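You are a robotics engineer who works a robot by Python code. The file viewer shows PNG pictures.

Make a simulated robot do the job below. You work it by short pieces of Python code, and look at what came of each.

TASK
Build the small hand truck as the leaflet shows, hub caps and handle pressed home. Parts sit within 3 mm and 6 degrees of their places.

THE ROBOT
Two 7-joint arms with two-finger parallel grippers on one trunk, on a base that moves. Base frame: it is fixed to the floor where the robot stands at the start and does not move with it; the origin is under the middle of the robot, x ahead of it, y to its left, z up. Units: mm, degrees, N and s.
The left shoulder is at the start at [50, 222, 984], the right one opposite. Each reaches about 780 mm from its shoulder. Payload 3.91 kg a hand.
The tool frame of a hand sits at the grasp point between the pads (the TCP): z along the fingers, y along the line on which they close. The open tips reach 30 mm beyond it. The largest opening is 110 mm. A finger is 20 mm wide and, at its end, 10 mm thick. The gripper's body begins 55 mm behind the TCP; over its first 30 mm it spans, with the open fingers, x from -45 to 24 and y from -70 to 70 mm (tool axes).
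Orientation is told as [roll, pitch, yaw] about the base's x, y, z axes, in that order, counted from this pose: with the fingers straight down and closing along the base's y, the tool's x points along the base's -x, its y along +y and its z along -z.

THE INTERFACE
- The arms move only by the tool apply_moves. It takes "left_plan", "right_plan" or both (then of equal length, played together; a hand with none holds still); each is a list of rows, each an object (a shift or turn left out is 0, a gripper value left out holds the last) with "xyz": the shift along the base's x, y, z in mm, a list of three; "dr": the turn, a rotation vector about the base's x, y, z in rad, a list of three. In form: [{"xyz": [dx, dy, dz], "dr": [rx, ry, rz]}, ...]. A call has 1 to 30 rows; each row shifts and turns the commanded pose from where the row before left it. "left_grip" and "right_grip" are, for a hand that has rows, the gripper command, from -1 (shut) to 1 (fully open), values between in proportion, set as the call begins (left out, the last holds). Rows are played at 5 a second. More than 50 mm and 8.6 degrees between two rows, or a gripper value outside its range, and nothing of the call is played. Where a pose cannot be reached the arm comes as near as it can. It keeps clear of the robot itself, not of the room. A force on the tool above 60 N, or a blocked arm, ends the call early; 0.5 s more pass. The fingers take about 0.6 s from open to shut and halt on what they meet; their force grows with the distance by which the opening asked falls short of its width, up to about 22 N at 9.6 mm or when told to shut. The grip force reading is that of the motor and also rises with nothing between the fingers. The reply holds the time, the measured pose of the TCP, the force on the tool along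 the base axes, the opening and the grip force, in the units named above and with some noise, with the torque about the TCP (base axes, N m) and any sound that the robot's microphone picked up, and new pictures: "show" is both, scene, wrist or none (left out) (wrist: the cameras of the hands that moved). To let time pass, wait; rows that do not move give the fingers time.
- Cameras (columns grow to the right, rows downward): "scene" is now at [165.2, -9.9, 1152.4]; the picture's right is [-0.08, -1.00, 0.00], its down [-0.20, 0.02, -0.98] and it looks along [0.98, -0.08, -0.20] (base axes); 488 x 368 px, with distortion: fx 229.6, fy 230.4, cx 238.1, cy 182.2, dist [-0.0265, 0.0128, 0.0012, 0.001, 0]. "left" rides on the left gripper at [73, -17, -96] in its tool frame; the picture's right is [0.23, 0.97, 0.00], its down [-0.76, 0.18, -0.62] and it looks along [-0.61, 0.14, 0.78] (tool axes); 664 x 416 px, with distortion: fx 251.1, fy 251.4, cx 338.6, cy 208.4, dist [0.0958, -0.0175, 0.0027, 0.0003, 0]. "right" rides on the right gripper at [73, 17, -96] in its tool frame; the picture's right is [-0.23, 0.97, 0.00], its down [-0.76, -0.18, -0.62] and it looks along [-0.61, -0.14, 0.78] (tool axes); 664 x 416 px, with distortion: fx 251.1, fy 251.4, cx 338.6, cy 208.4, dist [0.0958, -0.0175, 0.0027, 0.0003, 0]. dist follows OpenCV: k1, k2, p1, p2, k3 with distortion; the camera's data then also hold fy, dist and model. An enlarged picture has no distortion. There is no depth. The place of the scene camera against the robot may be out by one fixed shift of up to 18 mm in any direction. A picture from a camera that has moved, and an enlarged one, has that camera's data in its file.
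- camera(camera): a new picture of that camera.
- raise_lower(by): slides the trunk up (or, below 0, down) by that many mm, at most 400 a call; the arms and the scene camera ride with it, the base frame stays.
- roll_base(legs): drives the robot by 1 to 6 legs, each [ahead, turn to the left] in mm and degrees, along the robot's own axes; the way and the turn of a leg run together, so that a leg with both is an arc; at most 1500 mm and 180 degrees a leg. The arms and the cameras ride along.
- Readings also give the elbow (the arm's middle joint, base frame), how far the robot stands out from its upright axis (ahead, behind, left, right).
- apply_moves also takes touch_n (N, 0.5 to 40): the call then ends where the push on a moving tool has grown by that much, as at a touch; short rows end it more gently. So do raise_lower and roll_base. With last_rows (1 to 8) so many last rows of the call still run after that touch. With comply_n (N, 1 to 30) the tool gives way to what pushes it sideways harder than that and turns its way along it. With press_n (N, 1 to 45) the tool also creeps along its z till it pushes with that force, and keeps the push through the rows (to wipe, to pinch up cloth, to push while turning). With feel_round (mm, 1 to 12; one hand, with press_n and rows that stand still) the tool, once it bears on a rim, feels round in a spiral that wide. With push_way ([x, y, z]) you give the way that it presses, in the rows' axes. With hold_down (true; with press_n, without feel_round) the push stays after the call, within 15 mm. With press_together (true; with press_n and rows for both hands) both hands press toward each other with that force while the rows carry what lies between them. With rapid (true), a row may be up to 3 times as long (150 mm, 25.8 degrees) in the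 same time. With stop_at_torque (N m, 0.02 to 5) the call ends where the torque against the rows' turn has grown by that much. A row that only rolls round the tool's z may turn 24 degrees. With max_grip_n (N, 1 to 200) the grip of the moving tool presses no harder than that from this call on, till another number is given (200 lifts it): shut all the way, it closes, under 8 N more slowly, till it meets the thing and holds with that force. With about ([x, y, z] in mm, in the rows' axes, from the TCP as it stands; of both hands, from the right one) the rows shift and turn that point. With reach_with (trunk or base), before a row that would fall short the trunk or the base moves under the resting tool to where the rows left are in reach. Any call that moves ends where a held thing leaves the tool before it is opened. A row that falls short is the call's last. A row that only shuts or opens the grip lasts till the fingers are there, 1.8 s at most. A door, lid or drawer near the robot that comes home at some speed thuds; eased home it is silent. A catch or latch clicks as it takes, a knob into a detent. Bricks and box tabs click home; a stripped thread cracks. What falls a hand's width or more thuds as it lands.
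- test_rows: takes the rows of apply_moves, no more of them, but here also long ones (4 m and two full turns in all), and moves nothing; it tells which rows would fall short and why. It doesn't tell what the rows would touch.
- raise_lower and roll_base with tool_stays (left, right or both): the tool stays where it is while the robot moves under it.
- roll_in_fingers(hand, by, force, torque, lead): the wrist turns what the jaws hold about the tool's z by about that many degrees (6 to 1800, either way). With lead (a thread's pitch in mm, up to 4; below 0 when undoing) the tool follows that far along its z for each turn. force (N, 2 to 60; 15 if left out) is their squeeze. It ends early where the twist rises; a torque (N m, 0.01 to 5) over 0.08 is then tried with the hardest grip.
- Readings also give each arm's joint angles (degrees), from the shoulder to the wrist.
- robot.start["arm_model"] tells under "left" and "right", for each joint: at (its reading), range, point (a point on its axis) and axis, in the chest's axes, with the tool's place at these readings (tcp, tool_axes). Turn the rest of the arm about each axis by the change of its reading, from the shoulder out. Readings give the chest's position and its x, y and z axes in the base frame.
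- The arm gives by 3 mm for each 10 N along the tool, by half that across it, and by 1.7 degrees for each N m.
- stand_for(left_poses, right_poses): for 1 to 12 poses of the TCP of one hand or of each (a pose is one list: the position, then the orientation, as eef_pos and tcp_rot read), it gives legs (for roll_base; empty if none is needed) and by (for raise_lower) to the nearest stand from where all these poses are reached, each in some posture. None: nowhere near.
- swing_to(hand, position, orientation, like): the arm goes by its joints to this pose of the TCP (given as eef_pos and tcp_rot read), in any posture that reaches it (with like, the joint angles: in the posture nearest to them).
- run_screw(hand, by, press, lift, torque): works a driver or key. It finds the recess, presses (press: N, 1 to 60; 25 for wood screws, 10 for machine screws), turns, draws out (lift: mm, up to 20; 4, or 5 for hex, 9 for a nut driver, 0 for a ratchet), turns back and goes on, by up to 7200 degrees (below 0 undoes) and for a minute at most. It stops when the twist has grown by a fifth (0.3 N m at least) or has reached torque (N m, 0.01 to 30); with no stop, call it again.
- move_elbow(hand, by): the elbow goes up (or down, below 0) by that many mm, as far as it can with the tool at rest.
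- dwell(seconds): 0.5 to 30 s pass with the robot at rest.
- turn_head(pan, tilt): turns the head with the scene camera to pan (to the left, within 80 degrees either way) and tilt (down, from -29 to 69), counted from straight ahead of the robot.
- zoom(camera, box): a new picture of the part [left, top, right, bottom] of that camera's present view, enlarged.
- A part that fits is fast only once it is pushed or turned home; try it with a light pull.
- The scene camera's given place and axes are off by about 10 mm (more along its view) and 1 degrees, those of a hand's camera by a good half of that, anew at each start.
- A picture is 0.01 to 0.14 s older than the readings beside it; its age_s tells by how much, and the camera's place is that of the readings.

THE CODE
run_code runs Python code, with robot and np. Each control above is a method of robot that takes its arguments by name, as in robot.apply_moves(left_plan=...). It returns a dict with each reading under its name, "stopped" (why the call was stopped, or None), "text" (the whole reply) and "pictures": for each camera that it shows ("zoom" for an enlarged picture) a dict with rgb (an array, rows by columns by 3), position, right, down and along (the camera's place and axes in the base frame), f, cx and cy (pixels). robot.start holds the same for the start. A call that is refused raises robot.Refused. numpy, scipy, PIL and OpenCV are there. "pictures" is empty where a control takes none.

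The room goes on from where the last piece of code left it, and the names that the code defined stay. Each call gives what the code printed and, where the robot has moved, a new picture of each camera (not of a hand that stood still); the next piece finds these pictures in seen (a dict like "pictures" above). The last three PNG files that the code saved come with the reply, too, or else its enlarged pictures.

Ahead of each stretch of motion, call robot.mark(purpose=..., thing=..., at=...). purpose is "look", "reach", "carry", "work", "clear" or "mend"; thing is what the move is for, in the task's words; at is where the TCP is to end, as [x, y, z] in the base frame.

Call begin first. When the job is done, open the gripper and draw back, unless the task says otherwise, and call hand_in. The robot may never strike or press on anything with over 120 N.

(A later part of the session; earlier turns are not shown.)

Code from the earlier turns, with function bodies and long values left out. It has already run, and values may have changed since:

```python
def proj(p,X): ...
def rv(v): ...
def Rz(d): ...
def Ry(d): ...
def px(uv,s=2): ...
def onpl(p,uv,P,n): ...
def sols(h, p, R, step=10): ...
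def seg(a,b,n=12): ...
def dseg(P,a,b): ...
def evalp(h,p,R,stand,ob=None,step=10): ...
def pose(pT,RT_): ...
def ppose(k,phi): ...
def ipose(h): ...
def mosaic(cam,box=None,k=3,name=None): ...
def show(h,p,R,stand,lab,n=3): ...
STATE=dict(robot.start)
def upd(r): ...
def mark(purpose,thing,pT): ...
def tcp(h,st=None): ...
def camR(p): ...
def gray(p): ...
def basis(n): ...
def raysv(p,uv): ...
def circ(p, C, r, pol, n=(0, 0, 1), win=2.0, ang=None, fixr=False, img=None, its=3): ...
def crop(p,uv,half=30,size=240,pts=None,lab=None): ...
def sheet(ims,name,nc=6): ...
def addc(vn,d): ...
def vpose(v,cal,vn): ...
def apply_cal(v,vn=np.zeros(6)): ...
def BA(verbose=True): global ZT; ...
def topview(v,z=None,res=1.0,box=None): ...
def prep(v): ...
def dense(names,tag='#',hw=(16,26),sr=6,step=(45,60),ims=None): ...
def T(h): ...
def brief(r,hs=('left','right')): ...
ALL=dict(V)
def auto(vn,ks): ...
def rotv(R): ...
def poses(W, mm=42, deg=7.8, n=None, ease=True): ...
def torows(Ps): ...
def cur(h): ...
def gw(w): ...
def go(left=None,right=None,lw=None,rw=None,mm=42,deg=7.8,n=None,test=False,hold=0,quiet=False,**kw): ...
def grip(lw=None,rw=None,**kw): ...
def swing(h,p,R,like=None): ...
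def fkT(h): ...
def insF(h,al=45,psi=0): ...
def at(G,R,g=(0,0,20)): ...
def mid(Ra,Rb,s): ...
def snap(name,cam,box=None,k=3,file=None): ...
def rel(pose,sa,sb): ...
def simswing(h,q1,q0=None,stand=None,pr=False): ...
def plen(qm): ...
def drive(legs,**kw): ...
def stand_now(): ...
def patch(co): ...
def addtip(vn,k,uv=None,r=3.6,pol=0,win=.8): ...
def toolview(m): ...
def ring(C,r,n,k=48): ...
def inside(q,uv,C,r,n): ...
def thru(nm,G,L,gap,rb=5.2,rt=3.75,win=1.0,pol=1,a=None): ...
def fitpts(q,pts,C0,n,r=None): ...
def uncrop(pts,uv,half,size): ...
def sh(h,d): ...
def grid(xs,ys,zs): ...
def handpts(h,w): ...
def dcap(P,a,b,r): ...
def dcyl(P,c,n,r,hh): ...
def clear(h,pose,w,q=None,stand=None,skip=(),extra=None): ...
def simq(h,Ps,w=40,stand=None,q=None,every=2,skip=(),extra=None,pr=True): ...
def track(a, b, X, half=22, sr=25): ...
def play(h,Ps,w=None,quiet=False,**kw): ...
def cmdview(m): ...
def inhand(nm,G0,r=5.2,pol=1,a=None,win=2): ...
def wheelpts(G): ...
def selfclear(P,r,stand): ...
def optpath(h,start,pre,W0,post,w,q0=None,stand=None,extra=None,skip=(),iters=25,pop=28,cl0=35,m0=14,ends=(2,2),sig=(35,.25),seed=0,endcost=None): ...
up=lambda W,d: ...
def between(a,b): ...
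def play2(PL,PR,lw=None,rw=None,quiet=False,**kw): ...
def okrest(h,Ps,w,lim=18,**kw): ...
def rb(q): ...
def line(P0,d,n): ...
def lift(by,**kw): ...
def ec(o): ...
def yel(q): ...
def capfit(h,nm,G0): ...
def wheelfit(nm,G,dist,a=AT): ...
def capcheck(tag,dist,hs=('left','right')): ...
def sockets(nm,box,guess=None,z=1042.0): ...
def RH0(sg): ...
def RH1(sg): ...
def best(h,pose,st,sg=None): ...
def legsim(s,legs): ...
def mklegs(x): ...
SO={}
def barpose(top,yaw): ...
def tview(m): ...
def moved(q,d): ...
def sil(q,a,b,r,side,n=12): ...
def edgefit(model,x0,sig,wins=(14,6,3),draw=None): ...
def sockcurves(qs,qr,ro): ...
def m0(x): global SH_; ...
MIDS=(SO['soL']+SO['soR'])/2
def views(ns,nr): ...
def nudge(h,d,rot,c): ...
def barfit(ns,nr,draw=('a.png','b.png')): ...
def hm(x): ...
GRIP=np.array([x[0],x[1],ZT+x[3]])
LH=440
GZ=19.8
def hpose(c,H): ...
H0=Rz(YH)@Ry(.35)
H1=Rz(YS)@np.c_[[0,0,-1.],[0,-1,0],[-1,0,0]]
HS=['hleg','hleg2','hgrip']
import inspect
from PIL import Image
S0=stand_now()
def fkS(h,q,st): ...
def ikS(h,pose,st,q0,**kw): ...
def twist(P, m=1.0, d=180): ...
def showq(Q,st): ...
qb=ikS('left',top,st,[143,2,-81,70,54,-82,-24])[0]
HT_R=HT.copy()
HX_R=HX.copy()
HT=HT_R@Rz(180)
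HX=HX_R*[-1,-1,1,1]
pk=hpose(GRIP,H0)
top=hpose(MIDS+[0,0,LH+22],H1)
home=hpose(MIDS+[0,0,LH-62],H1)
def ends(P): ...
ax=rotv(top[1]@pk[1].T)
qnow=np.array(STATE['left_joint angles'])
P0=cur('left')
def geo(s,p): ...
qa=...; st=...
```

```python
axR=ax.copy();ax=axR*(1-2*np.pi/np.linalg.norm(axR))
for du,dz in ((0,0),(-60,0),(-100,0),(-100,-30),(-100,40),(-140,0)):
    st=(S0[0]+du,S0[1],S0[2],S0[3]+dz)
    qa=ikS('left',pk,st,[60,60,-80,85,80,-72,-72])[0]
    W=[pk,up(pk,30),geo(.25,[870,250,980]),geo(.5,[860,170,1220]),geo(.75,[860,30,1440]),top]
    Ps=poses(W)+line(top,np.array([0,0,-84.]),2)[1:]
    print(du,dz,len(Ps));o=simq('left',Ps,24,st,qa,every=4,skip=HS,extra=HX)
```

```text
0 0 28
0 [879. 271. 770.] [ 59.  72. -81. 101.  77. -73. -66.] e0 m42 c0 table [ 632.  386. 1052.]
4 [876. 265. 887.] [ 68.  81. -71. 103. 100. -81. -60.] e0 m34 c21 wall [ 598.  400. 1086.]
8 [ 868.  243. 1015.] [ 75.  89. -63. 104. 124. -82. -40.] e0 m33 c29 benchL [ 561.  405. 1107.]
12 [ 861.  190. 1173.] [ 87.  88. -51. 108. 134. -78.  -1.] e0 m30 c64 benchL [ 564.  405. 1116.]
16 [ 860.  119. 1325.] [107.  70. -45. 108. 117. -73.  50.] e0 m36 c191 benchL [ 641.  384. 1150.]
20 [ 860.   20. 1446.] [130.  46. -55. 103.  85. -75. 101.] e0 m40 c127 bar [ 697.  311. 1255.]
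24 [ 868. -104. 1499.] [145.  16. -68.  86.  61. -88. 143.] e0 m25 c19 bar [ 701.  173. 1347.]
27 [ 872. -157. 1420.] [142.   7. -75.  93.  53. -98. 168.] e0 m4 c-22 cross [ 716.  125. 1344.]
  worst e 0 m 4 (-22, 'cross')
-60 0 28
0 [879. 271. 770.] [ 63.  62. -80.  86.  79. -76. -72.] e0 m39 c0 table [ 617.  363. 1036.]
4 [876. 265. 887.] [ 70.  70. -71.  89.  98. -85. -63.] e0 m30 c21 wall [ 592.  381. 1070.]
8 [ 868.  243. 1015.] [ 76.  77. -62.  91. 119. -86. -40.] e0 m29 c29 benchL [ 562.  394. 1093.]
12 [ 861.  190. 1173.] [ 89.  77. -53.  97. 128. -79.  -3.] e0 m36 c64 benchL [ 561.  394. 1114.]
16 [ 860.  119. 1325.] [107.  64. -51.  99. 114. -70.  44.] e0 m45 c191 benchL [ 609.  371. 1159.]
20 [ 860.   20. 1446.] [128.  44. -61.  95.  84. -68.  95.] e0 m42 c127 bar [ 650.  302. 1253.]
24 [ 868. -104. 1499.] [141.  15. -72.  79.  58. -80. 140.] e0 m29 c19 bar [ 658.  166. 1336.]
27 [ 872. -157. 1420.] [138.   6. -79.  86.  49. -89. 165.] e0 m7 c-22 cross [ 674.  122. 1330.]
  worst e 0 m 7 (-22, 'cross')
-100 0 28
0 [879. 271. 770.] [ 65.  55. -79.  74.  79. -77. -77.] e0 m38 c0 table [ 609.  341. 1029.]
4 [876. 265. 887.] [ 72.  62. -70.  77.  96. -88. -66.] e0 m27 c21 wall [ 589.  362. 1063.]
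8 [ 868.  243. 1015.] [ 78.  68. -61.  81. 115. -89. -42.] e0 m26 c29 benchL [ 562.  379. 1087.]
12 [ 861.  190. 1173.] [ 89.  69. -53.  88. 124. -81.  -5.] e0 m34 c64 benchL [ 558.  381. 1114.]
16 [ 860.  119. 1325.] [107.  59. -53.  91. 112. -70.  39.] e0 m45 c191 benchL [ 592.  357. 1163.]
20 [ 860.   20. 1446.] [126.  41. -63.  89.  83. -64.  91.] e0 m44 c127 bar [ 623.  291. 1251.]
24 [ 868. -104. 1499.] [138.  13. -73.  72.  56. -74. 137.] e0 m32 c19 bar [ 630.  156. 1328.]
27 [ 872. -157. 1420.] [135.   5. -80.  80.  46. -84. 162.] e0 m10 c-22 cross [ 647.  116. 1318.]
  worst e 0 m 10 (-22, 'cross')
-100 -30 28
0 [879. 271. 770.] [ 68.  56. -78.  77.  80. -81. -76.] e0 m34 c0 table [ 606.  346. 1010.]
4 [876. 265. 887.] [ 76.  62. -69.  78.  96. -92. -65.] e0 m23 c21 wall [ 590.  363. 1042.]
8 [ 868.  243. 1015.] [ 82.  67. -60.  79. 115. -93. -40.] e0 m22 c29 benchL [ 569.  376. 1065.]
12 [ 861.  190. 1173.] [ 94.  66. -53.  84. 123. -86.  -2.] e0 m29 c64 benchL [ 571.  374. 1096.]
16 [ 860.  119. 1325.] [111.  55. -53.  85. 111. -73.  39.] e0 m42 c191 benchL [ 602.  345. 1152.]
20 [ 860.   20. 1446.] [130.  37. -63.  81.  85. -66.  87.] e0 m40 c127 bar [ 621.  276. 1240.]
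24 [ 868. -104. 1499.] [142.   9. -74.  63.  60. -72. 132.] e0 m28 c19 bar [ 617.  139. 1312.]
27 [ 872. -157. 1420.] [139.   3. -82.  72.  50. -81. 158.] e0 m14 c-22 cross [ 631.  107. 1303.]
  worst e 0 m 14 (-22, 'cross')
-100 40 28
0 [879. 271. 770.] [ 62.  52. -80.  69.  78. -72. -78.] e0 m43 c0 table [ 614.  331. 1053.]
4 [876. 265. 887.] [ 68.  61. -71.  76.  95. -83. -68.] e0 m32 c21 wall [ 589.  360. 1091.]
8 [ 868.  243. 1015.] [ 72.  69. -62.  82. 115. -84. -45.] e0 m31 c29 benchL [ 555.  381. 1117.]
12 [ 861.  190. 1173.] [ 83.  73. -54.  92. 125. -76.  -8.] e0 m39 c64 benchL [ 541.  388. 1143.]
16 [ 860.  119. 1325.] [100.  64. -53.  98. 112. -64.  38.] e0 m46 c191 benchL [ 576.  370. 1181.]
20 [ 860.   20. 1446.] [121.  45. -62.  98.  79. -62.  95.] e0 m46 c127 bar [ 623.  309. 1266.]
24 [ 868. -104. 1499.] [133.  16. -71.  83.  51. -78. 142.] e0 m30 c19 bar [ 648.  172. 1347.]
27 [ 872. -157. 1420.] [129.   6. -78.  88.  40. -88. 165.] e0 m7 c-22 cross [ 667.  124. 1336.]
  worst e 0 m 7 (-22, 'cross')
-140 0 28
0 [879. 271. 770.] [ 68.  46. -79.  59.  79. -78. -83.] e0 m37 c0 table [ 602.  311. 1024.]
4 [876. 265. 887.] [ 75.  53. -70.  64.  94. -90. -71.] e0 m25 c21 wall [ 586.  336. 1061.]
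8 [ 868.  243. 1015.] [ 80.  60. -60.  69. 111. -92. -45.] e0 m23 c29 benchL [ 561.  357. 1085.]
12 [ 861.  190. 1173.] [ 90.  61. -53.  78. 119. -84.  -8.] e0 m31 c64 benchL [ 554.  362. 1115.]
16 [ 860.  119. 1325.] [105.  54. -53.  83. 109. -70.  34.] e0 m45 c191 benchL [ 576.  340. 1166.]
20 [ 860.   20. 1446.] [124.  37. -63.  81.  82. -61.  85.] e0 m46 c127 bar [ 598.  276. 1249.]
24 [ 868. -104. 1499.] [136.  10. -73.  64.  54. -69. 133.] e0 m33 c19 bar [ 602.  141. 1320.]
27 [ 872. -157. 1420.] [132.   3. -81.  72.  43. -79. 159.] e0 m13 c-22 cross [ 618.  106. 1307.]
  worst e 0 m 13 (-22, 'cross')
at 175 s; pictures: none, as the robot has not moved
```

```python
def vtest(W,st,pre=None):
    Ps=[cur('left')]+(pre if pre is not None else [up(cur('left'),90)])+[rel(w,st,stand_now()) for w in W]
    r=robot.test_rows(left_plan=torows(Ps));return r['text']
for du,dv,hd,dz in ((0,0,0,0),(0,0,0,-40),(-40,0,0,0),(-40,0,0,-30),(-60,0,0,0),(-80,0,0,0),(-100,0,0,0),(-100,0,0,-30),(-120,0,0,0),(-140,0,0,0),(-160,0,0,0)):
    st=(S0[0]+du,S0[1]+dv,S0[2]+hd,S0[3]+dz)
    W=[up(pk,150),pk,up(pk,30),geo(.25,[870,250,980]),geo(.5,[860,170,1220]),geo(.75,[860,30,1440]),up(top,15),up(top,-40),up(home,-10)]
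    print(du,dv,hd,dz,vtest(W,st)[:420])
```

```text
0 0 0 0 left hand would fall short: row 8, 9, 10 (row 8: the arm would meet the robot's body; short by 8.0 mm and 2.0 degrees; the last pose is in reach with the trunk moved by -150.0 mm; with reach_with the robot looks for a place from which the rows are in reach)
0 0 0 -40 left hand would fall short: row 9, 10 (row 9: the arm would meet the robot's body; short by 44.0 mm and 0.0 degrees; the last pose is in reach with the trunk moved by -100.0 mm; with reach_with the robot looks for a place from which the rows are in reach)
-40 0 0 0 left hand would fall short: row 9, 10 (row 9: the arm would meet the robot's body; short by 6.0 mm and 0.0 degrees; the last pose is in reach with the trunk moved by -50.0 mm; with reach_with the robot looks for a place from which the rows are in reach)
-40 0 0 -30 left hand would fall short: row 10 (row 10: the arm would meet the robot's body; short by 32.0 mm and 0.0 degrees; the last pose is in reach with the trunk moved by -50.0 mm; with reach_with the robot looks for a place from which the rows are in reach)
-60 0 0 0 left hand would fall short: row 10 (row 10: the arm would meet the robot's body; short by 8.0 mm and 0.0 degrees; the last pose is in reach with the trunk moved by -50.0 mm; with reach_with the robot looks for a place from which the rows are in reach)
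-80 0 0 0 every row is in reach
-100 0 0 0 every row is in reach
-100 0 0 -30 left hand would fall short: row 8 (row 8: the arm would meet the robot's body; short by 6.0 mm and 1.0 degrees; another posture of the arm reaches the last pose; with reach_with the robot looks for a place from which the rows are in reach)
-120 0 0 0 every row is in reach
-140 0 0 0 every row is in reach
-160 0 0 0 every row is in reach
at 175 s; pictures: scene
```

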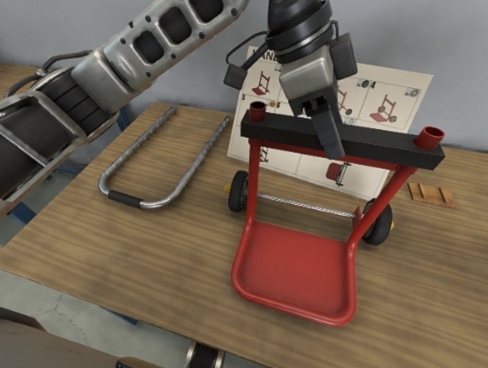

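```python
def okfor(st,d,tilt=0):
    d=np.array(d,float)
    def tl(P):
        R=P[1]@Ry(tilt);return (P[0]+P[1]@[0,0,GZ]-R@[0,0,GZ],R)
    S=lambda P:tl((P[0]+d,P[1]))
    W=[tl(up(pk,150)),tl(pk),tl(up(pk,30)),tl(geo(.25,[870,250,980])),tl(geo(.5,[860,170,1220])),tl(geo(.75,[860,30,1440])),S(up(top,15)),S(up(top,-40)),S(up(home,-10))]
    return 'every' in vtest(W,st)
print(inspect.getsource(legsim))
for leg in ([-100,0],[-130,0],[-100,-12],[-130,-12],[-130,-24],[-160,-24],[-100,12]):
    st=legsim(S0,[leg])
    print(leg,np.round(st),[(d,int(okfor(st,d))) for d in ([0,0,0],[0,-15,0],[0,-30,0],[0,-50,0],[-20,0,0],[-40,0,0],[0,0,25],[0,0,-25])])
```

```text
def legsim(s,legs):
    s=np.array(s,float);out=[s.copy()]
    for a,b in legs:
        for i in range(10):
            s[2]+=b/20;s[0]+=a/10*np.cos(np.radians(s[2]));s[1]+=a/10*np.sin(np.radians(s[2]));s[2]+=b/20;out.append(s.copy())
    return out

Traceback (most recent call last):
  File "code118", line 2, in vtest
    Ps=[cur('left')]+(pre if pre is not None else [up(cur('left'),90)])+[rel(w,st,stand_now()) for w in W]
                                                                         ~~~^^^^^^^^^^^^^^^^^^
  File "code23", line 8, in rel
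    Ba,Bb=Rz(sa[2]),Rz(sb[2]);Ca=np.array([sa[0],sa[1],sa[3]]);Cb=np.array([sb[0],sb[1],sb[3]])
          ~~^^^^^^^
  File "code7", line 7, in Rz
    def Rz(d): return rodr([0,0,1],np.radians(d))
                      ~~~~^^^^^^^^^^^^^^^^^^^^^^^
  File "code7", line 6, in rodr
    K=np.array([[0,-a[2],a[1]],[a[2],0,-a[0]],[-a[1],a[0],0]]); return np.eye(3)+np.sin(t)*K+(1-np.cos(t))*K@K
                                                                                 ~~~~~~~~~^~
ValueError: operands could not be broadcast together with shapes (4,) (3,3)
at 175 s; pictures: none, as the robot has not moved
```

```python
for leg in ([-100,0],[-130,0],[-100,-12],[-130,-12],[-130,-24],[-160,-24],[-100,12]):
    st=legsim(S0,[leg])[-1]
    print(leg,np.round(st),[(d,int(okfor(st,d))) for d in ([0,0,0],[0,-15,0],[0,-30,0],[0,-50,0],[-20,0,0],[-40,0,0],[0,0,25],[0,0,-25])])
```

```text
[-100, 0] [ 391. -116.    1. 1104.] [([0, 0, 0], 1), ([0, -15, 0], 1), ([0, -30, 0], 0), ([0, -50, 0], 0), ([-20, 0, 0], 1), ([-40, 0, 0], 0), ([0, 0, 25], 0), ([0, 0, -25], 1)]
[-130, 0] [ 361. -116.    1. 1104.] [([0, 0, 0], 1), ([0, -15, 0], 1), ([0, -30, 0], 0), ([0, -50, 0], 0), ([-20, 0, 0], 1), ([-40, 0, 0], 1), ([0, 0, 25], 0), ([0, 0, -25], 1)]
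[-100, -12] [ 392. -105.  -11. 1104.] [([0, 0, 0], 1), ([0, -15, 0], 1), ([0, -30, 0], 1), ([0, -50, 0], 1), ([-20, 0, 0], 1), ([-40, 0, 0], 1), ([0, 0, 25], 1), ([0, 0, -25], 1)]
[-130, -12] [ 362. -103.  -11. 1104.] [([0, 0, 0], 1), ([0, -15, 0], 1), ([0, -30, 0], 1), ([0, -50, 0], 1), ([-20, 0, 0], 1), ([-40, 0, 0], 1), ([0, 0, 25], 1), ([0, 0, -25], 1)]
[-130, -24] [ 365.  -89.  -23. 1104.] [([0, 0, 0], 1), ([0, -15, 0], 1), ([0, -30, 0], 1), ([0, -50, 0], 1), ([-20, 0, 0], 1), ([-40, 0, 0], 1), ([0, 0, 25], 1), ([0, 0, -25], 1)]
[-160, -24] [ 335.  -83.  -23. 1104.] [([0, 0, 0], 1), ([0, -15, 0], 1), ([0, -30, 0], 1), ([0, -50, 0], 1), ([-20, 0, 0], 1), ([-40, 0, 0], 1), ([0, 0, 25], 1), ([0, 0, -25], 1)]
[-100, 12] [ 392. -126.   13. 1104.] [([0, 0, 0], 0), ([0, -15, 0], 0), ([0, -30, 0], 0), ([0, -50, 0], 0), ([-20, 0, 0], 0), ([-40, 0, 0], 0), ([0, 0, 25], 0), ([0, 0, -25], 1)]
at 175 s; pictures: scene
```

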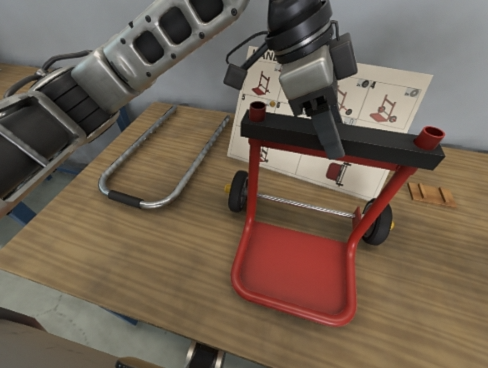

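```python
P0=cur('left');hov=up(pk,75)
W=[P0,(P0[0]+[0,4,48],P0[1]),(P0[0]+[-4,70,88],mid(P0[1],pk[1],.15)),(np.array([882,130,1070.]),mid(P0[1],pk[1],.6)),hov]
Ps=poses(W);o=simq('left',Ps,56,every=1)
print(robot.test_rows(left_plan=torows(Ps))['text'])
ST2=legsim(S0,[[-110,-14]])[-1]
q=tview(ALL['R35']) if 'R35' in ALL else None
```

```text
0 [ 892. -148. 1035.] [ 77.  18. -56. 102.  90. -91. -12.] e0 m24 c6 bar [ 821.  188. 1051.]
1 [ 892. -147. 1056.] [ 80.  17. -55. 100.  92. -92. -11.] e0 m23 c10 bar [ 824.  184. 1063.]
2 [ 891. -137. 1095.] [ 85.  17. -52.  98.  96. -97. -10.] e0 m18 c40 bar [ 828.  181. 1089.]
3 [ 889. -103. 1118.] [  87.   20.  -50.   98.  100. -102.  -11.] e0 m13 c59 bar [ 823.  199. 1103.]
4 [ 887.  -63. 1123.] [  88.   25.  -48.   99.  103. -106.  -13.] e0 m9 c52 upL [ 814.  223. 1106.]
5 [ 886.  -22. 1118.] [  87.   31.  -47.  101.  105. -109.  -16.] e0 m6 c46 upL [ 801.  250. 1103.]
6 [ 885.   18. 1110.] [  85.   36.  -46.  103.  106. -112.  -20.] e0 m3 c56 upL [ 786.  275. 1097.]
7 [ 884.   58. 1099.] [  83.   42.  -45.  105.  106. -115.  -25.] e0 m0 c81 upL [ 767.  299. 1091.]
8 [ 883.   97. 1085.] [  83.   49.  -47.  106.  106. -115.  -31.] e0 m0 c108 bar [ 744.  324. 1091.]
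9 [ 882.  134. 1068.] [  81.   55.  -49.  107.  105. -115.  -38.] e0 m0 c139 bar [ 719.  345. 1090.]
10 [ 881.  167. 1043.] [  77.   60.  -49.  108.  101. -114.  -45.] e0 m1 c147 benchL [ 695.  361. 1082.]
11 [ 880.  195. 1012.] [  73.   65.  -50.  109.   98. -111.  -51.] e0 m4 c141 benchL [ 672.  373. 1076.]
12 [880. 218. 978.] [  68.   69.  -51.  109.   94. -107.  -56.] e0 m8 c136 benchL [ 652.  382. 1071.]
13 [880. 237. 942.] [  63.   72.  -53.  109.   90. -101.  -61.] e0 m14 c133 benchL [ 635.  387. 1068.]
14 [879. 253. 904.] [ 59.  74. -55. 108.  86. -96. -64.] e0 m19 c115 hgrip [ 625.  390. 1064.]
15 [879. 266. 865.] [ 54.  75. -58. 107.  82. -90. -66.] e0 m25 c77 hgrip [ 619.  391. 1058.]
16 [879. 271. 845.] [ 52.  75. -59. 106.  80. -87. -67.] e0 m28 c59 hgrip [ 618.  391. 1054.]
  worst e 0 m 0 (6, 'bar')
every row is in reach
at 175 s; pictures: scene
```

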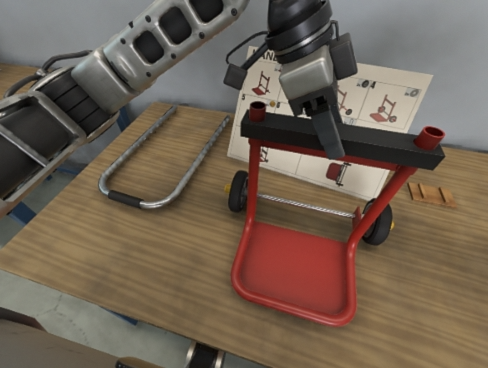

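```python
W=[P0,(P0[0]+[0,4,48],P0[1]),(P0[0]+[-4,70,84],P0[1]),(np.array([882,120,1060.]),mid(P0[1],pk[1],.12)),hov]
Ps=poses(W);o=simq('left',Ps,56,every=3)
if min(a[2] for a in o)>8 and min(a[3] for a in o[2:])>25:
    mark('reach','handle',hov[0]);r=play('left',Ps);print(r['text'][-300:])
    snap('L48','left');snap('S34','scene')
```

```text
0 [ 892. -148. 1035.] [ 77.  18. -56. 102.  90. -91. -12.] e0 m24 c6 bar [ 821.  188. 1051.]
3 [ 889. -104. 1114.] [ 85.  21. -49.  99. 100. -99. -11.] e0 m16 c56 bar [ 820.  205. 1093.]
6 [ 885.   15. 1104.] [  79.   39.  -41.  106.  107. -106.  -21.] e0 m9 c50 upL [ 774.  288. 1074.]
9 [ 882.  126. 1056.] [  68.   57.  -36.  107.  108. -108.  -39.] e0 m7 c124 bar [ 702.  352. 1054.]
12 [880. 210. 971.] [  56.   68.  -39.  108.   96. -105.  -57.] e0 m10 c120 benchL [ 647.  380. 1050.]
15 [879. 265. 864.] [ 44.  73. -46. 107.  80. -93. -67.] e0 m22 c76 hgrip [ 617.  388. 1041.]
16 [879. 271. 845.] [ 42.  72. -47. 106.  77. -91. -67.] e0 m24 c59 hgrip [ 616.  388. 1037.]
  worst e 0 m 6 (6, 'bar')
at 175 s; pictures: none, as the robot has not moved
```

```python
W=[P0,(P0[0]+[0,4,48],P0[1]),(P0[0]+[0,66,78],P0[1]),(np.array([890,120,1040.]),mid(P0[1],pk[1],.12)),hov]
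Ps=poses(W);o=simq('left',Ps,56,every=3)
t_=robot.test_rows(left_plan=torows(Ps))['text'];print(t_)
if 'every' in t_ and min(a[2] for a in o)>7 and min(a[3] for a in o[2:])>25:
    mark('reach','handle',hov[0]);r=play('left',Ps)
    snap('L48','left');snap('S34','scene')
```

```text
0 [ 892. -148. 1035.] [ 77.  18. -56. 102.  90. -91. -12.] e0 m24 c6 bar [ 821.  188. 1051.]
3 [ 892. -104. 1110.] [ 84.  22. -49.  99.  99. -99. -12.] e0 m16 c53 bar [ 820.  206. 1090.]
6 [ 891.   11. 1094.] [  78.   39.  -42.  105.  106. -104.  -22.] e0 m11 c43 upL [ 775.  287. 1070.]
9 [ 890.  117. 1042.] [  66.   56.  -37.  106.  107. -105.  -40.] e0 m10 c114 bar [ 704.  349. 1048.]
12 [886. 203. 963.] [  56.   67.  -40.  107.   96. -104.  -57.] e0 m11 c122 benchL [ 651.  378. 1046.]
15 [880. 263. 863.] [ 45.  73. -47. 106.  80. -93. -67.] e0 m22 c76 hgrip [ 619.  388. 1041.]
16 [879. 271. 845.] [ 43.  73. -48. 106.  77. -90. -67.] e0 m25 c59 hgrip [ 616.  388. 1039.]
  worst e 0 m 9 (6, 'bar')
every row is in reach
t 178.9 stopped: None chest [ 491.04 -114.95 1104.4 ]
  left [878.27 273.53 843.2 ] F [-0.19  0.12 -0.2 ] M [ 0.03 -0.02  0.  ] w 56.5 g 0.0 q [ 46.  74. -53. 106.  78. -89. -68.] E [ 617.  391. 1045.]
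  + left joints allow a turn about the tool's z of [100.0, -240.0]
  + stops so far 2
   err [-0.66  2.25 -1.41] [ 0.19 -0.07 -0.42]
at 179 s; pictures: scene, left, 743_zoom.png, 744_zoom.png, 745_zoom.png
```

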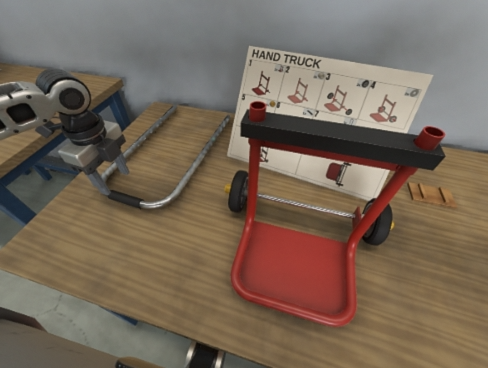

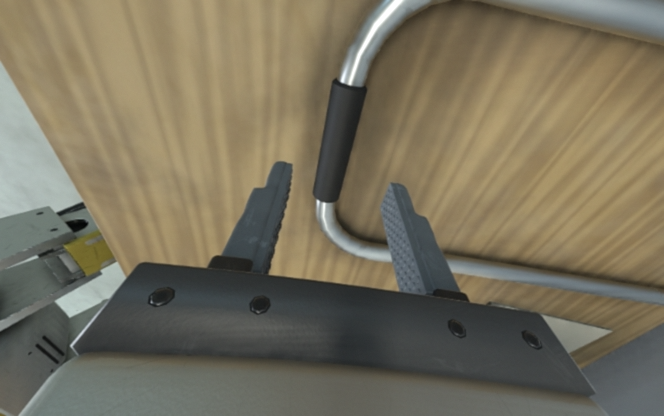

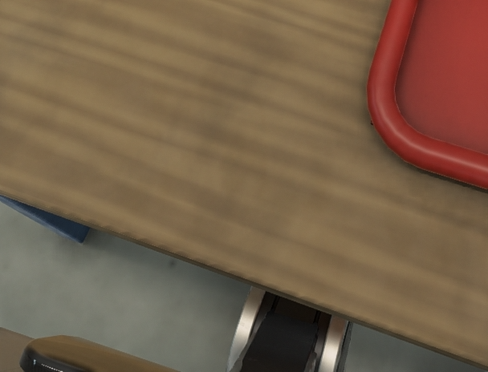

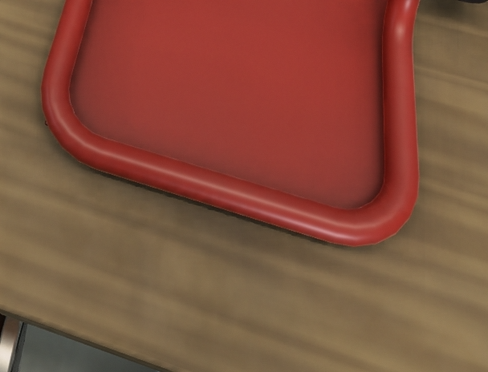

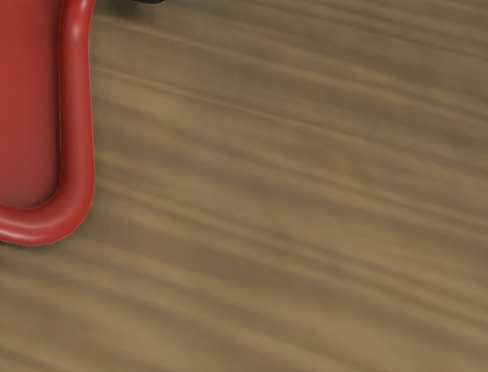

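```python
qr_=np.array(STATE['right_joint angles'])
for s in legsim(S0,[[-110,-14]])[::2]:
    P=rel(T('right'),S0,s);print(np.round(s),P[0].round(),clear('right',P,110,qr_,s)[:2])
print({k:v for k,v in STATE.items() if 'stand' in k or 'out' in k})
snap('R36','right',[315,170,425,239],1)
mark('reach','handle',hov[0]);r=drive([[-110,-14]],tool_stays='left');print(r['text'][:600])
```

```text
Traceback (most recent call last):
  File "code124", line 3, in <module>
    P=rel(T('right'),S0,s);print(np.round(s),P[0].round(),clear('right',P,110,qr_,s)[:2])
                                                          ~~~~~^^^^^^^^^^^^^^^^^^^^^
  File "code35", line 28, in clear
    stand=stand or stand_now();J=fk(h,q)[2]@Rz(stand[2]).T+[stand[0],stand[1],stand[3]]
          ^^^^^^^^^^^^^^^^^^^^
ValueError: The truth value of an array with more than one element is ambiguous. Use a.any() or a.all()
at 179 s; pictures: none, as the robot has not moved
```

```python
for s in legsim(S0,[[-110,-14]])[::2]:
    s=tuple(s);P=rel(T('right'),S0,s);print(np.round(s),P[0].round(),clear('right',P,110,qr_,s)[:2])
print({k:v for k,v in STATE.items() if 'stand' in k or 'out' in k})
snap('R36','right',[315,170,425,239],1)
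# what the right camera would see from there
q=tview(ALL['R36']);raw=robot.camera(camera='right')['pictures']['right'];qq=dict(raw)
for k in ('position','right','down','along'): qq[k]=q[k]
for k in SO:
    for dz in (0,25,50): print(k,dz,proj(qq,rel((SO[k]+[0,0,dz],np.eye(3)),ST2,S0)[0]).round())
snap('R37','right',[120,60,290,160],2,'lf.png')
im=Image.open('lf.png').rotate(180);im.save('lf.png')
Image.fromarray(raw['rgb']).save('rr.png')
```

```text
[ 491. -115.    1. 1104.] [ 877. -384. 1037.] (np.float64(76.12533039423508), 'bar')
[ 469. -115.   -2. 1104.] [ 841. -402. 1037.] (np.float64(89.14379064249964), 'bar')
[ 447. -113.   -5. 1104.] [ 805. -418. 1037.] (np.float64(110.0438659651233), 'bar')
[ 425. -111.   -8. 1104.] [ 768. -433. 1037.] (np.float64(136.61672258586134), 'bar')
[ 404. -107.  -11. 1104.] [ 730. -446. 1037.] (np.float64(166.5453839602217), 'bar')
[ 382. -103.  -13. 1104.] [ 691. -457. 1037.] (np.float64(182.8006985417694), 'benchR')
{'stands out': [455.0, 293.0, 570.0, 578.0], "left joints allow a turn about the tool's z of": [100.0, -240.0], "right joints allow a turn about the tool's z of": [230.0, -130.0]}
soL 0 [353. 212.]
soL 25 [355. 223.]
soL 50 [357. 234.]
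soR 0 [291. 221.]
soR 25 [294. 238.]
soR 50 [296. 254.]
at 179 s; pictures: lf.png, rr.png
```

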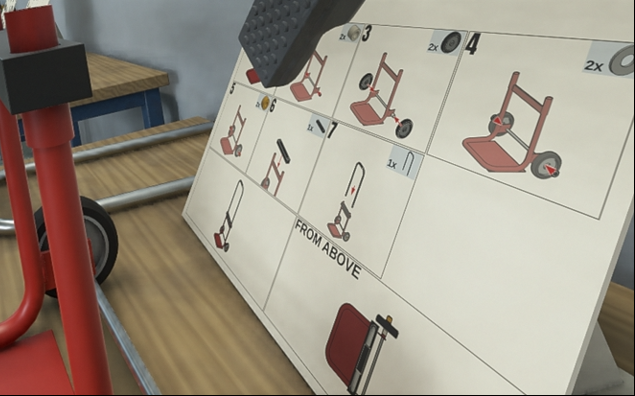

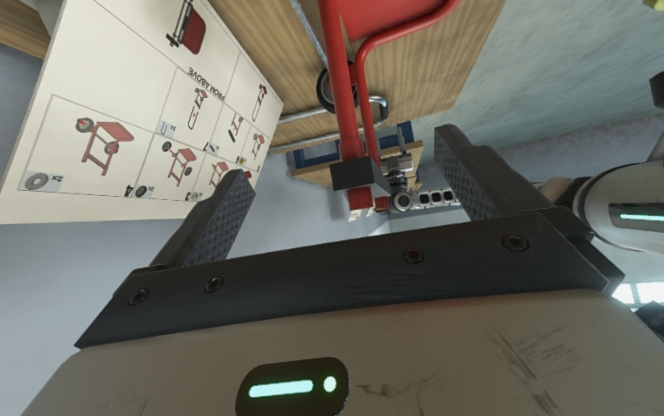

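```python
mark('reach','handle',hov[0]);r=drive([[-110,-14]],tool_stays='left');print(r['text'][:300])
snap('L49','left',[230,0,664,330],2,'l49.png');snap('S35','scene',None,3,'s35.png')
```

```text
t 182.1 stopped: None chest [ 382.23 -102.68 1104.6 ]
  left [879.08 272.73 843.2 ] F [-0.06  0.31 -0.1 ] M [ 0.02  0.02 -0.01] w 56.5 g 0.0 q [ 44.  79. -50.  92.  81. -85. -72.] E [ 607.  367. 1061.]
  right [ 692.94 -456.36 1037.7 ] F [-0.95 -0.39 -0.7 ] M [0.   0.04 0.02] w 109.8 g 0.1 q [ 48.  81. -33. 109. 130. -77. -55.] E [ 362. -627. 1080.]
  + stops so far 2
right err [1.26 0.57 1.6 ] [-0.09  0.04  0.26]
(382.2310845223519, -102.67997869529707, -13.426823275069856, 1104.6)
time: 182.1
left_eef_pos: [840.6, 374.9, 843.2]
left_tcp_rot: [0.0, 0.3, -88.7]
left_force: [-0.1, 0.3, -0.1]
left_torque: [0.02, 0.02, -0.01]
left_grip_width: 56.5
left_gripper_force: 0.0
left_joint angles: [44.5, 78.8, -50.4, 91.5, 81.4, -84.9, -71.7]
left_elbow: [558.9, 436.7, 1061.1]
right_eef_p
at 182 s; pictures: scene, right, l49.png, s35.png
```

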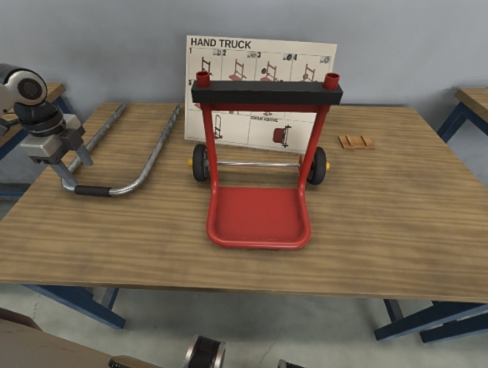

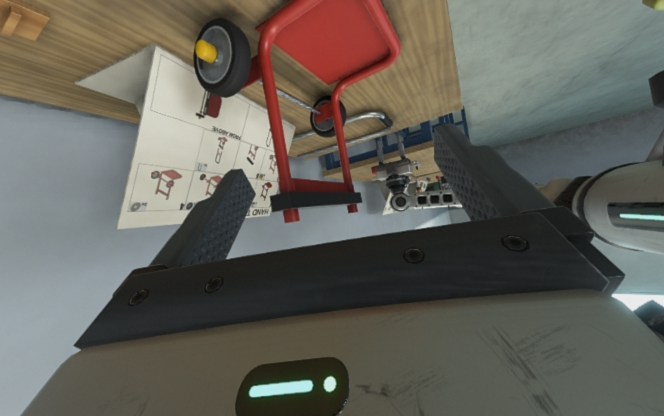

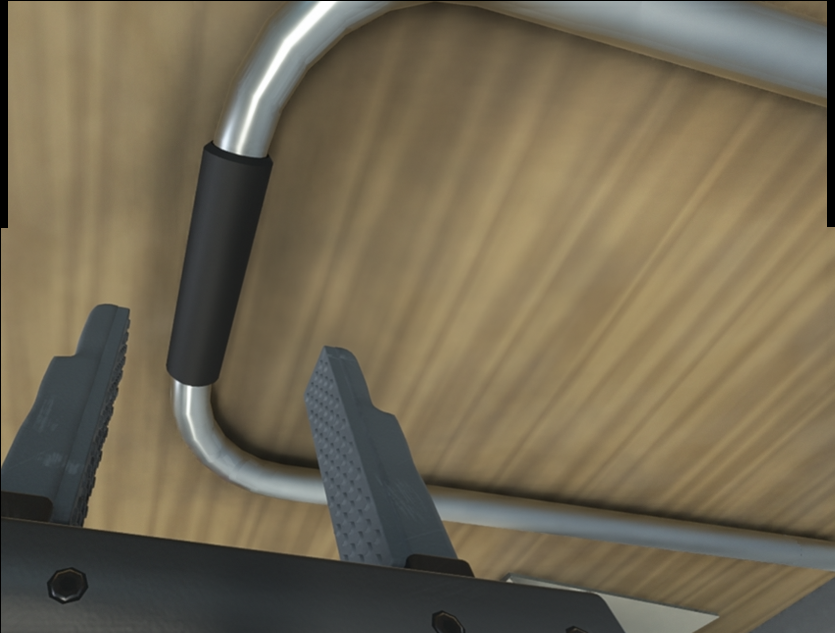

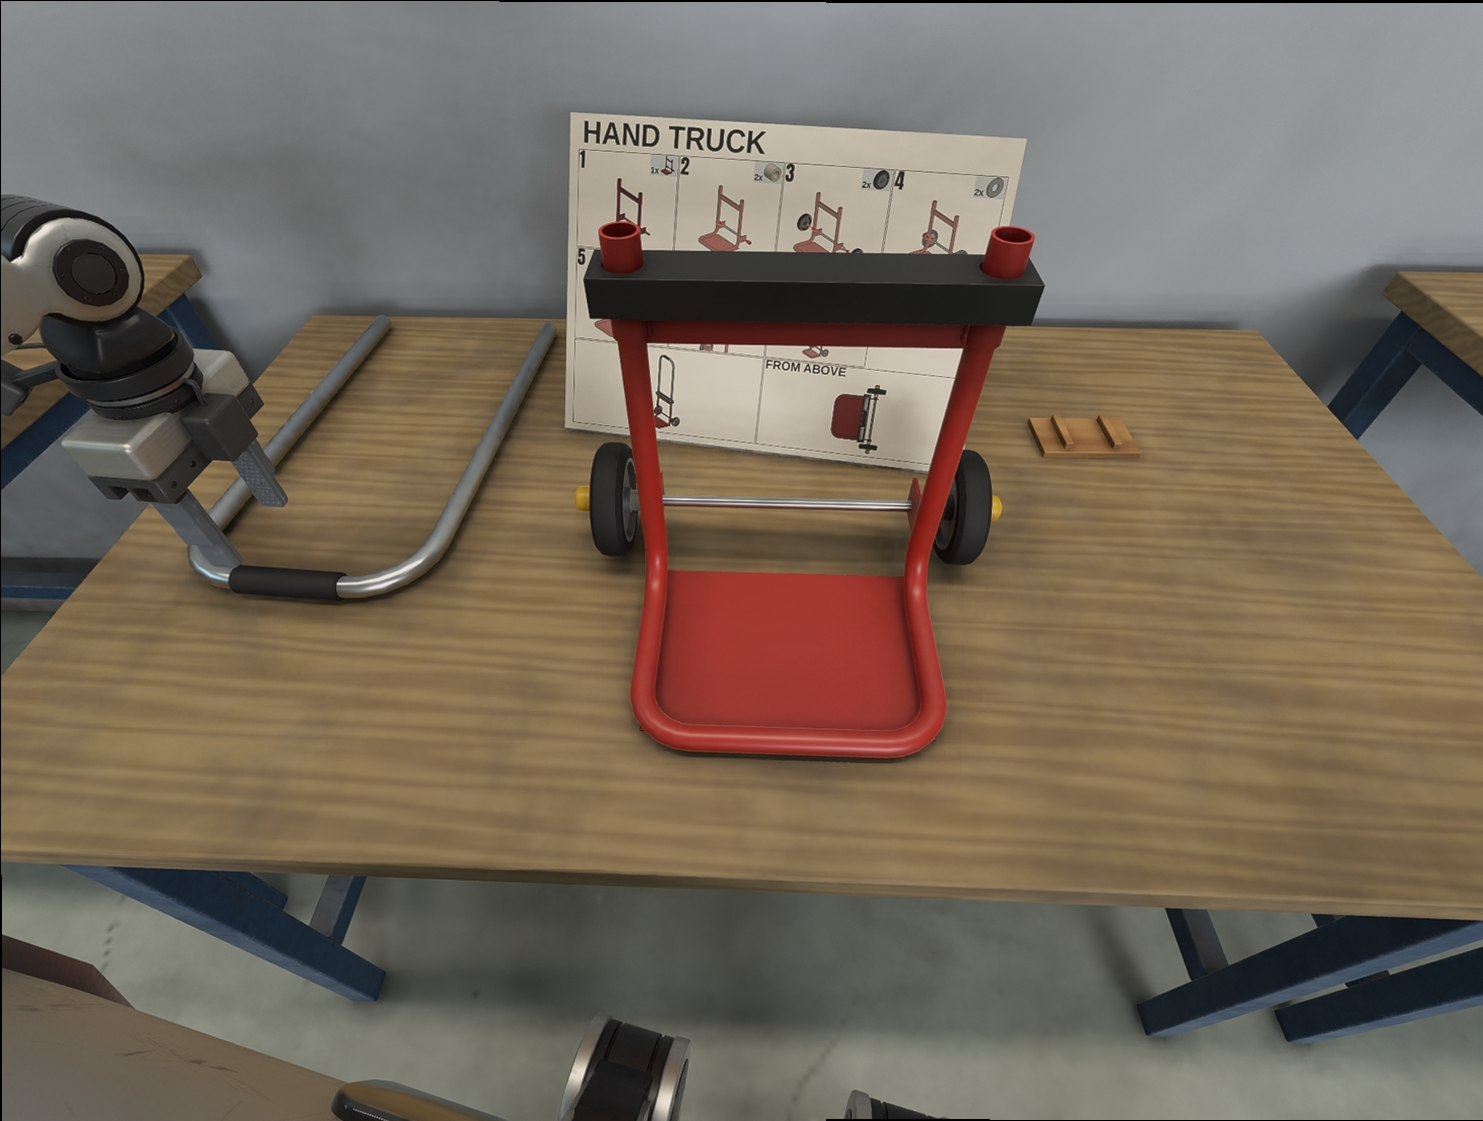

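```python
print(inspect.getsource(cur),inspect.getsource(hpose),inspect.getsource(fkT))
ql=tview(ALL['L49']);qs=tview(ALL['S35']);qs0=tview(ALL['S34'])
def model(x):
    c=GRIP+x[:3];H=rv(np.radians(x[3:6]))@H0;rt=9.2+x[6];rg=12.2+x[7];gl=50+x[8];X=lambda *p:c+H@np.array(p,float)
    a=moved(ql,x[9:15]);C=[]
    for sd in (1,-1):
        C+=[(a,sil(a,X(0,-45,0),X(0,45,0),rg,sd,14)),(a,sil(a,X(160,-110,0),X(330,-110,0),rt,sd,14)),(qs,sil(qs,X(0,-42,0),X(0,30,0),rg,sd,8)),
            (qs,sil(qs,X(80,-110,0),X(425,-110,0),rt,sd,20)),(qs,sil(qs,X(220,110,0),X(425,110,0),rt,sd,14)),
            (qs0,sil(qs0,X(80,-110,0),X(425,-110,0),rt,sd,20)),(qs0,sil(qs0,X(220,110,0),X(425,110,0),rt,sd,14))]
    C.append((a,sil(a,X(65,110,0),X(125,110,0),rt,1,8)))
    C.append((a,np.array([X(rg*np.sin(t),-gl,rg*np.cos(t)) for t in np.linspace(-1.1,1.1,9)])))
    C.append((a,np.array([X(rt*np.sin(t),gl,rt*np.cos(t)) for t in np.linspace(-1.1,1.1,9)])))
    return C
qs0['cam']='s0'
x=edgefit(model,np.zeros(15),np.r_[2,2,1,.3,.3,.5,.5,.5,3,1,1,1,.2,.2,.2],(8,4,2),('a.png','b.png'));print(x)
print(T('left'),fkT('left'),cur('left'))
xh=x
```

```text
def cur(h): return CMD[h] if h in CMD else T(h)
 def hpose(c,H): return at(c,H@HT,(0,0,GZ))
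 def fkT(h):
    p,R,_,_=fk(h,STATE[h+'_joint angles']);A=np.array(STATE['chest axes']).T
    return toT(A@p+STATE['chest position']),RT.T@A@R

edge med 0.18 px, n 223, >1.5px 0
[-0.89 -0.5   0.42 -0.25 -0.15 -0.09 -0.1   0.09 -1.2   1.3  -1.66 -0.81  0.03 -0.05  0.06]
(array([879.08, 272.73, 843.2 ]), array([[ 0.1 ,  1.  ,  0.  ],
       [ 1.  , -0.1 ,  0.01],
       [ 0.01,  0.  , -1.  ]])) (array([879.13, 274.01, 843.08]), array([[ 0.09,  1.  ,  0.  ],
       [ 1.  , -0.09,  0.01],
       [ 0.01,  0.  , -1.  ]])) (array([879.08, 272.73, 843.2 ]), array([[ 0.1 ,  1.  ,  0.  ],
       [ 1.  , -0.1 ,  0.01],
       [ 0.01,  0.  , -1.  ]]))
at 182 s; pictures: a.png
```

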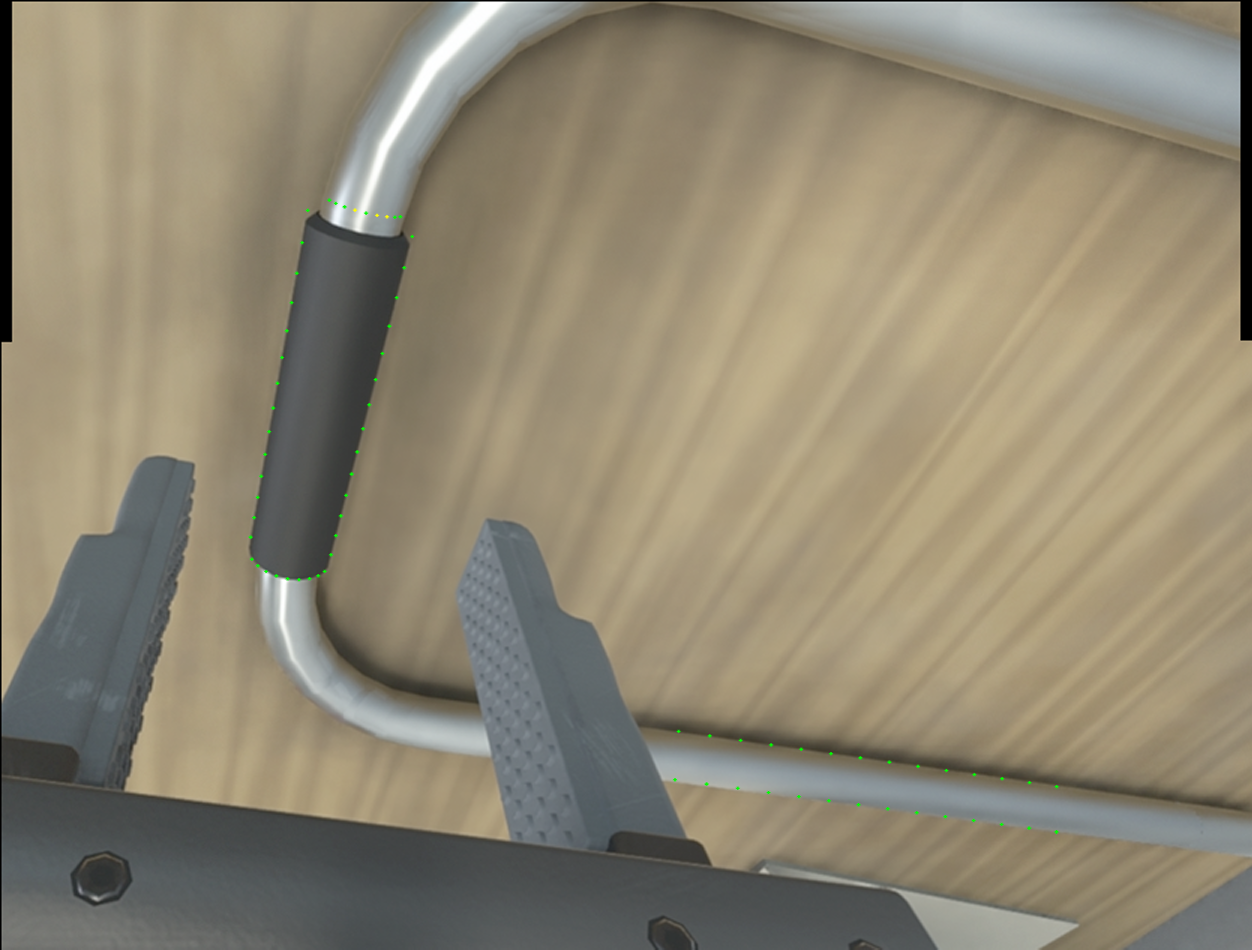

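```python
for k,q in (('s0',qs0),('s1',qs),('l',ql)): q['cam']=k
def model(x):
    c=GRIP+x[:3];H=rv(np.radians(x[3:6]))@H0;rt=9.2+x[6];rg=12.2+x[7];gl=46+x[8];X=lambda *p:c+H@np.array(p,float)
    a=moved(ql,x[9:15]);b=moved(qs,x[15:21]);C=[]
    for sd in (1,-1):
        C+=[(a,sil(a,X(0,-40,0),X(0,40,0),rg,sd,14)),(a,sil(a,X(160,-110,0),X(330,-110,0),rt,sd,14)),(b,sil(b,X(0,-42,0),X(0,30,0),rg,sd,8)),
            (b,sil(b,X(80,-110,0),X(425,-110,0),rt,sd,20)),(b,sil(b,X(220,110,0),X(425,110,0),rt,sd,14)),
            (qs0,sil(qs0,X(80,-110,0),X(425,-110,0),rt,sd,20)),(qs0,sil(qs0,X(220,110,0),X(425,110,0),rt,sd,14)),(qs0,sil(qs0,X(0,-42,0),X(0,30,0),rg,sd,8))]
    C.append((a,sil(a,X(65,110,0),X(135,110,0),rt,-1,12)))
    C.append((a,np.array([X(rg*np.sin(t),-gl+1.5,rg*np.cos(t)) for t in np.linspace(-1.1,1.1,9)])))
    C.append((a,np.array([X(rt*np.sin(t),gl,rt*np.cos(t)) for t in np.linspace(-1.1,1.1,9)])))
    for q in (b,qs0):
        C.append((q,np.array([X(rg*np.sin(t),gl-1.5,rg*np.cos(t)) for t in np.linspace(-1.7,.3,6)])))
        C.append((q,np.array([X(rt*np.sin(t),-gl,rt*np.cos(t)) for t in np.linspace(-1.7,.3,6)])))
    return C
x0=np.zeros(21);x0[10]=1
x=edgefit(model,x0,np.r_[2,2,1,.3,.3,.5,.5,.5,3,1.5,1.5,1.5,.2,.2,.2,.7,.7,.7,.05,.05,.05],(10,5,2),('a.png','b.png','c.png'));print(x);xh=x
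for f in ('b.png','c.png'): Image.open(f).crop((0,400,1100,1000)).save(f)
```

```text
edge med 0.13 px, n 277, >1.5px 0
[-0.2   0.07 -0.04 -0.04 -0.03 -0.01  0.08  0.18  1.82  1.69  1.98  0.25  0.11 -0.2   0.08  0.05 -0.21  0.1  -0.   -0.01 -0.  ]
at 182 s; pictures: a.png, b.png, c.png
```

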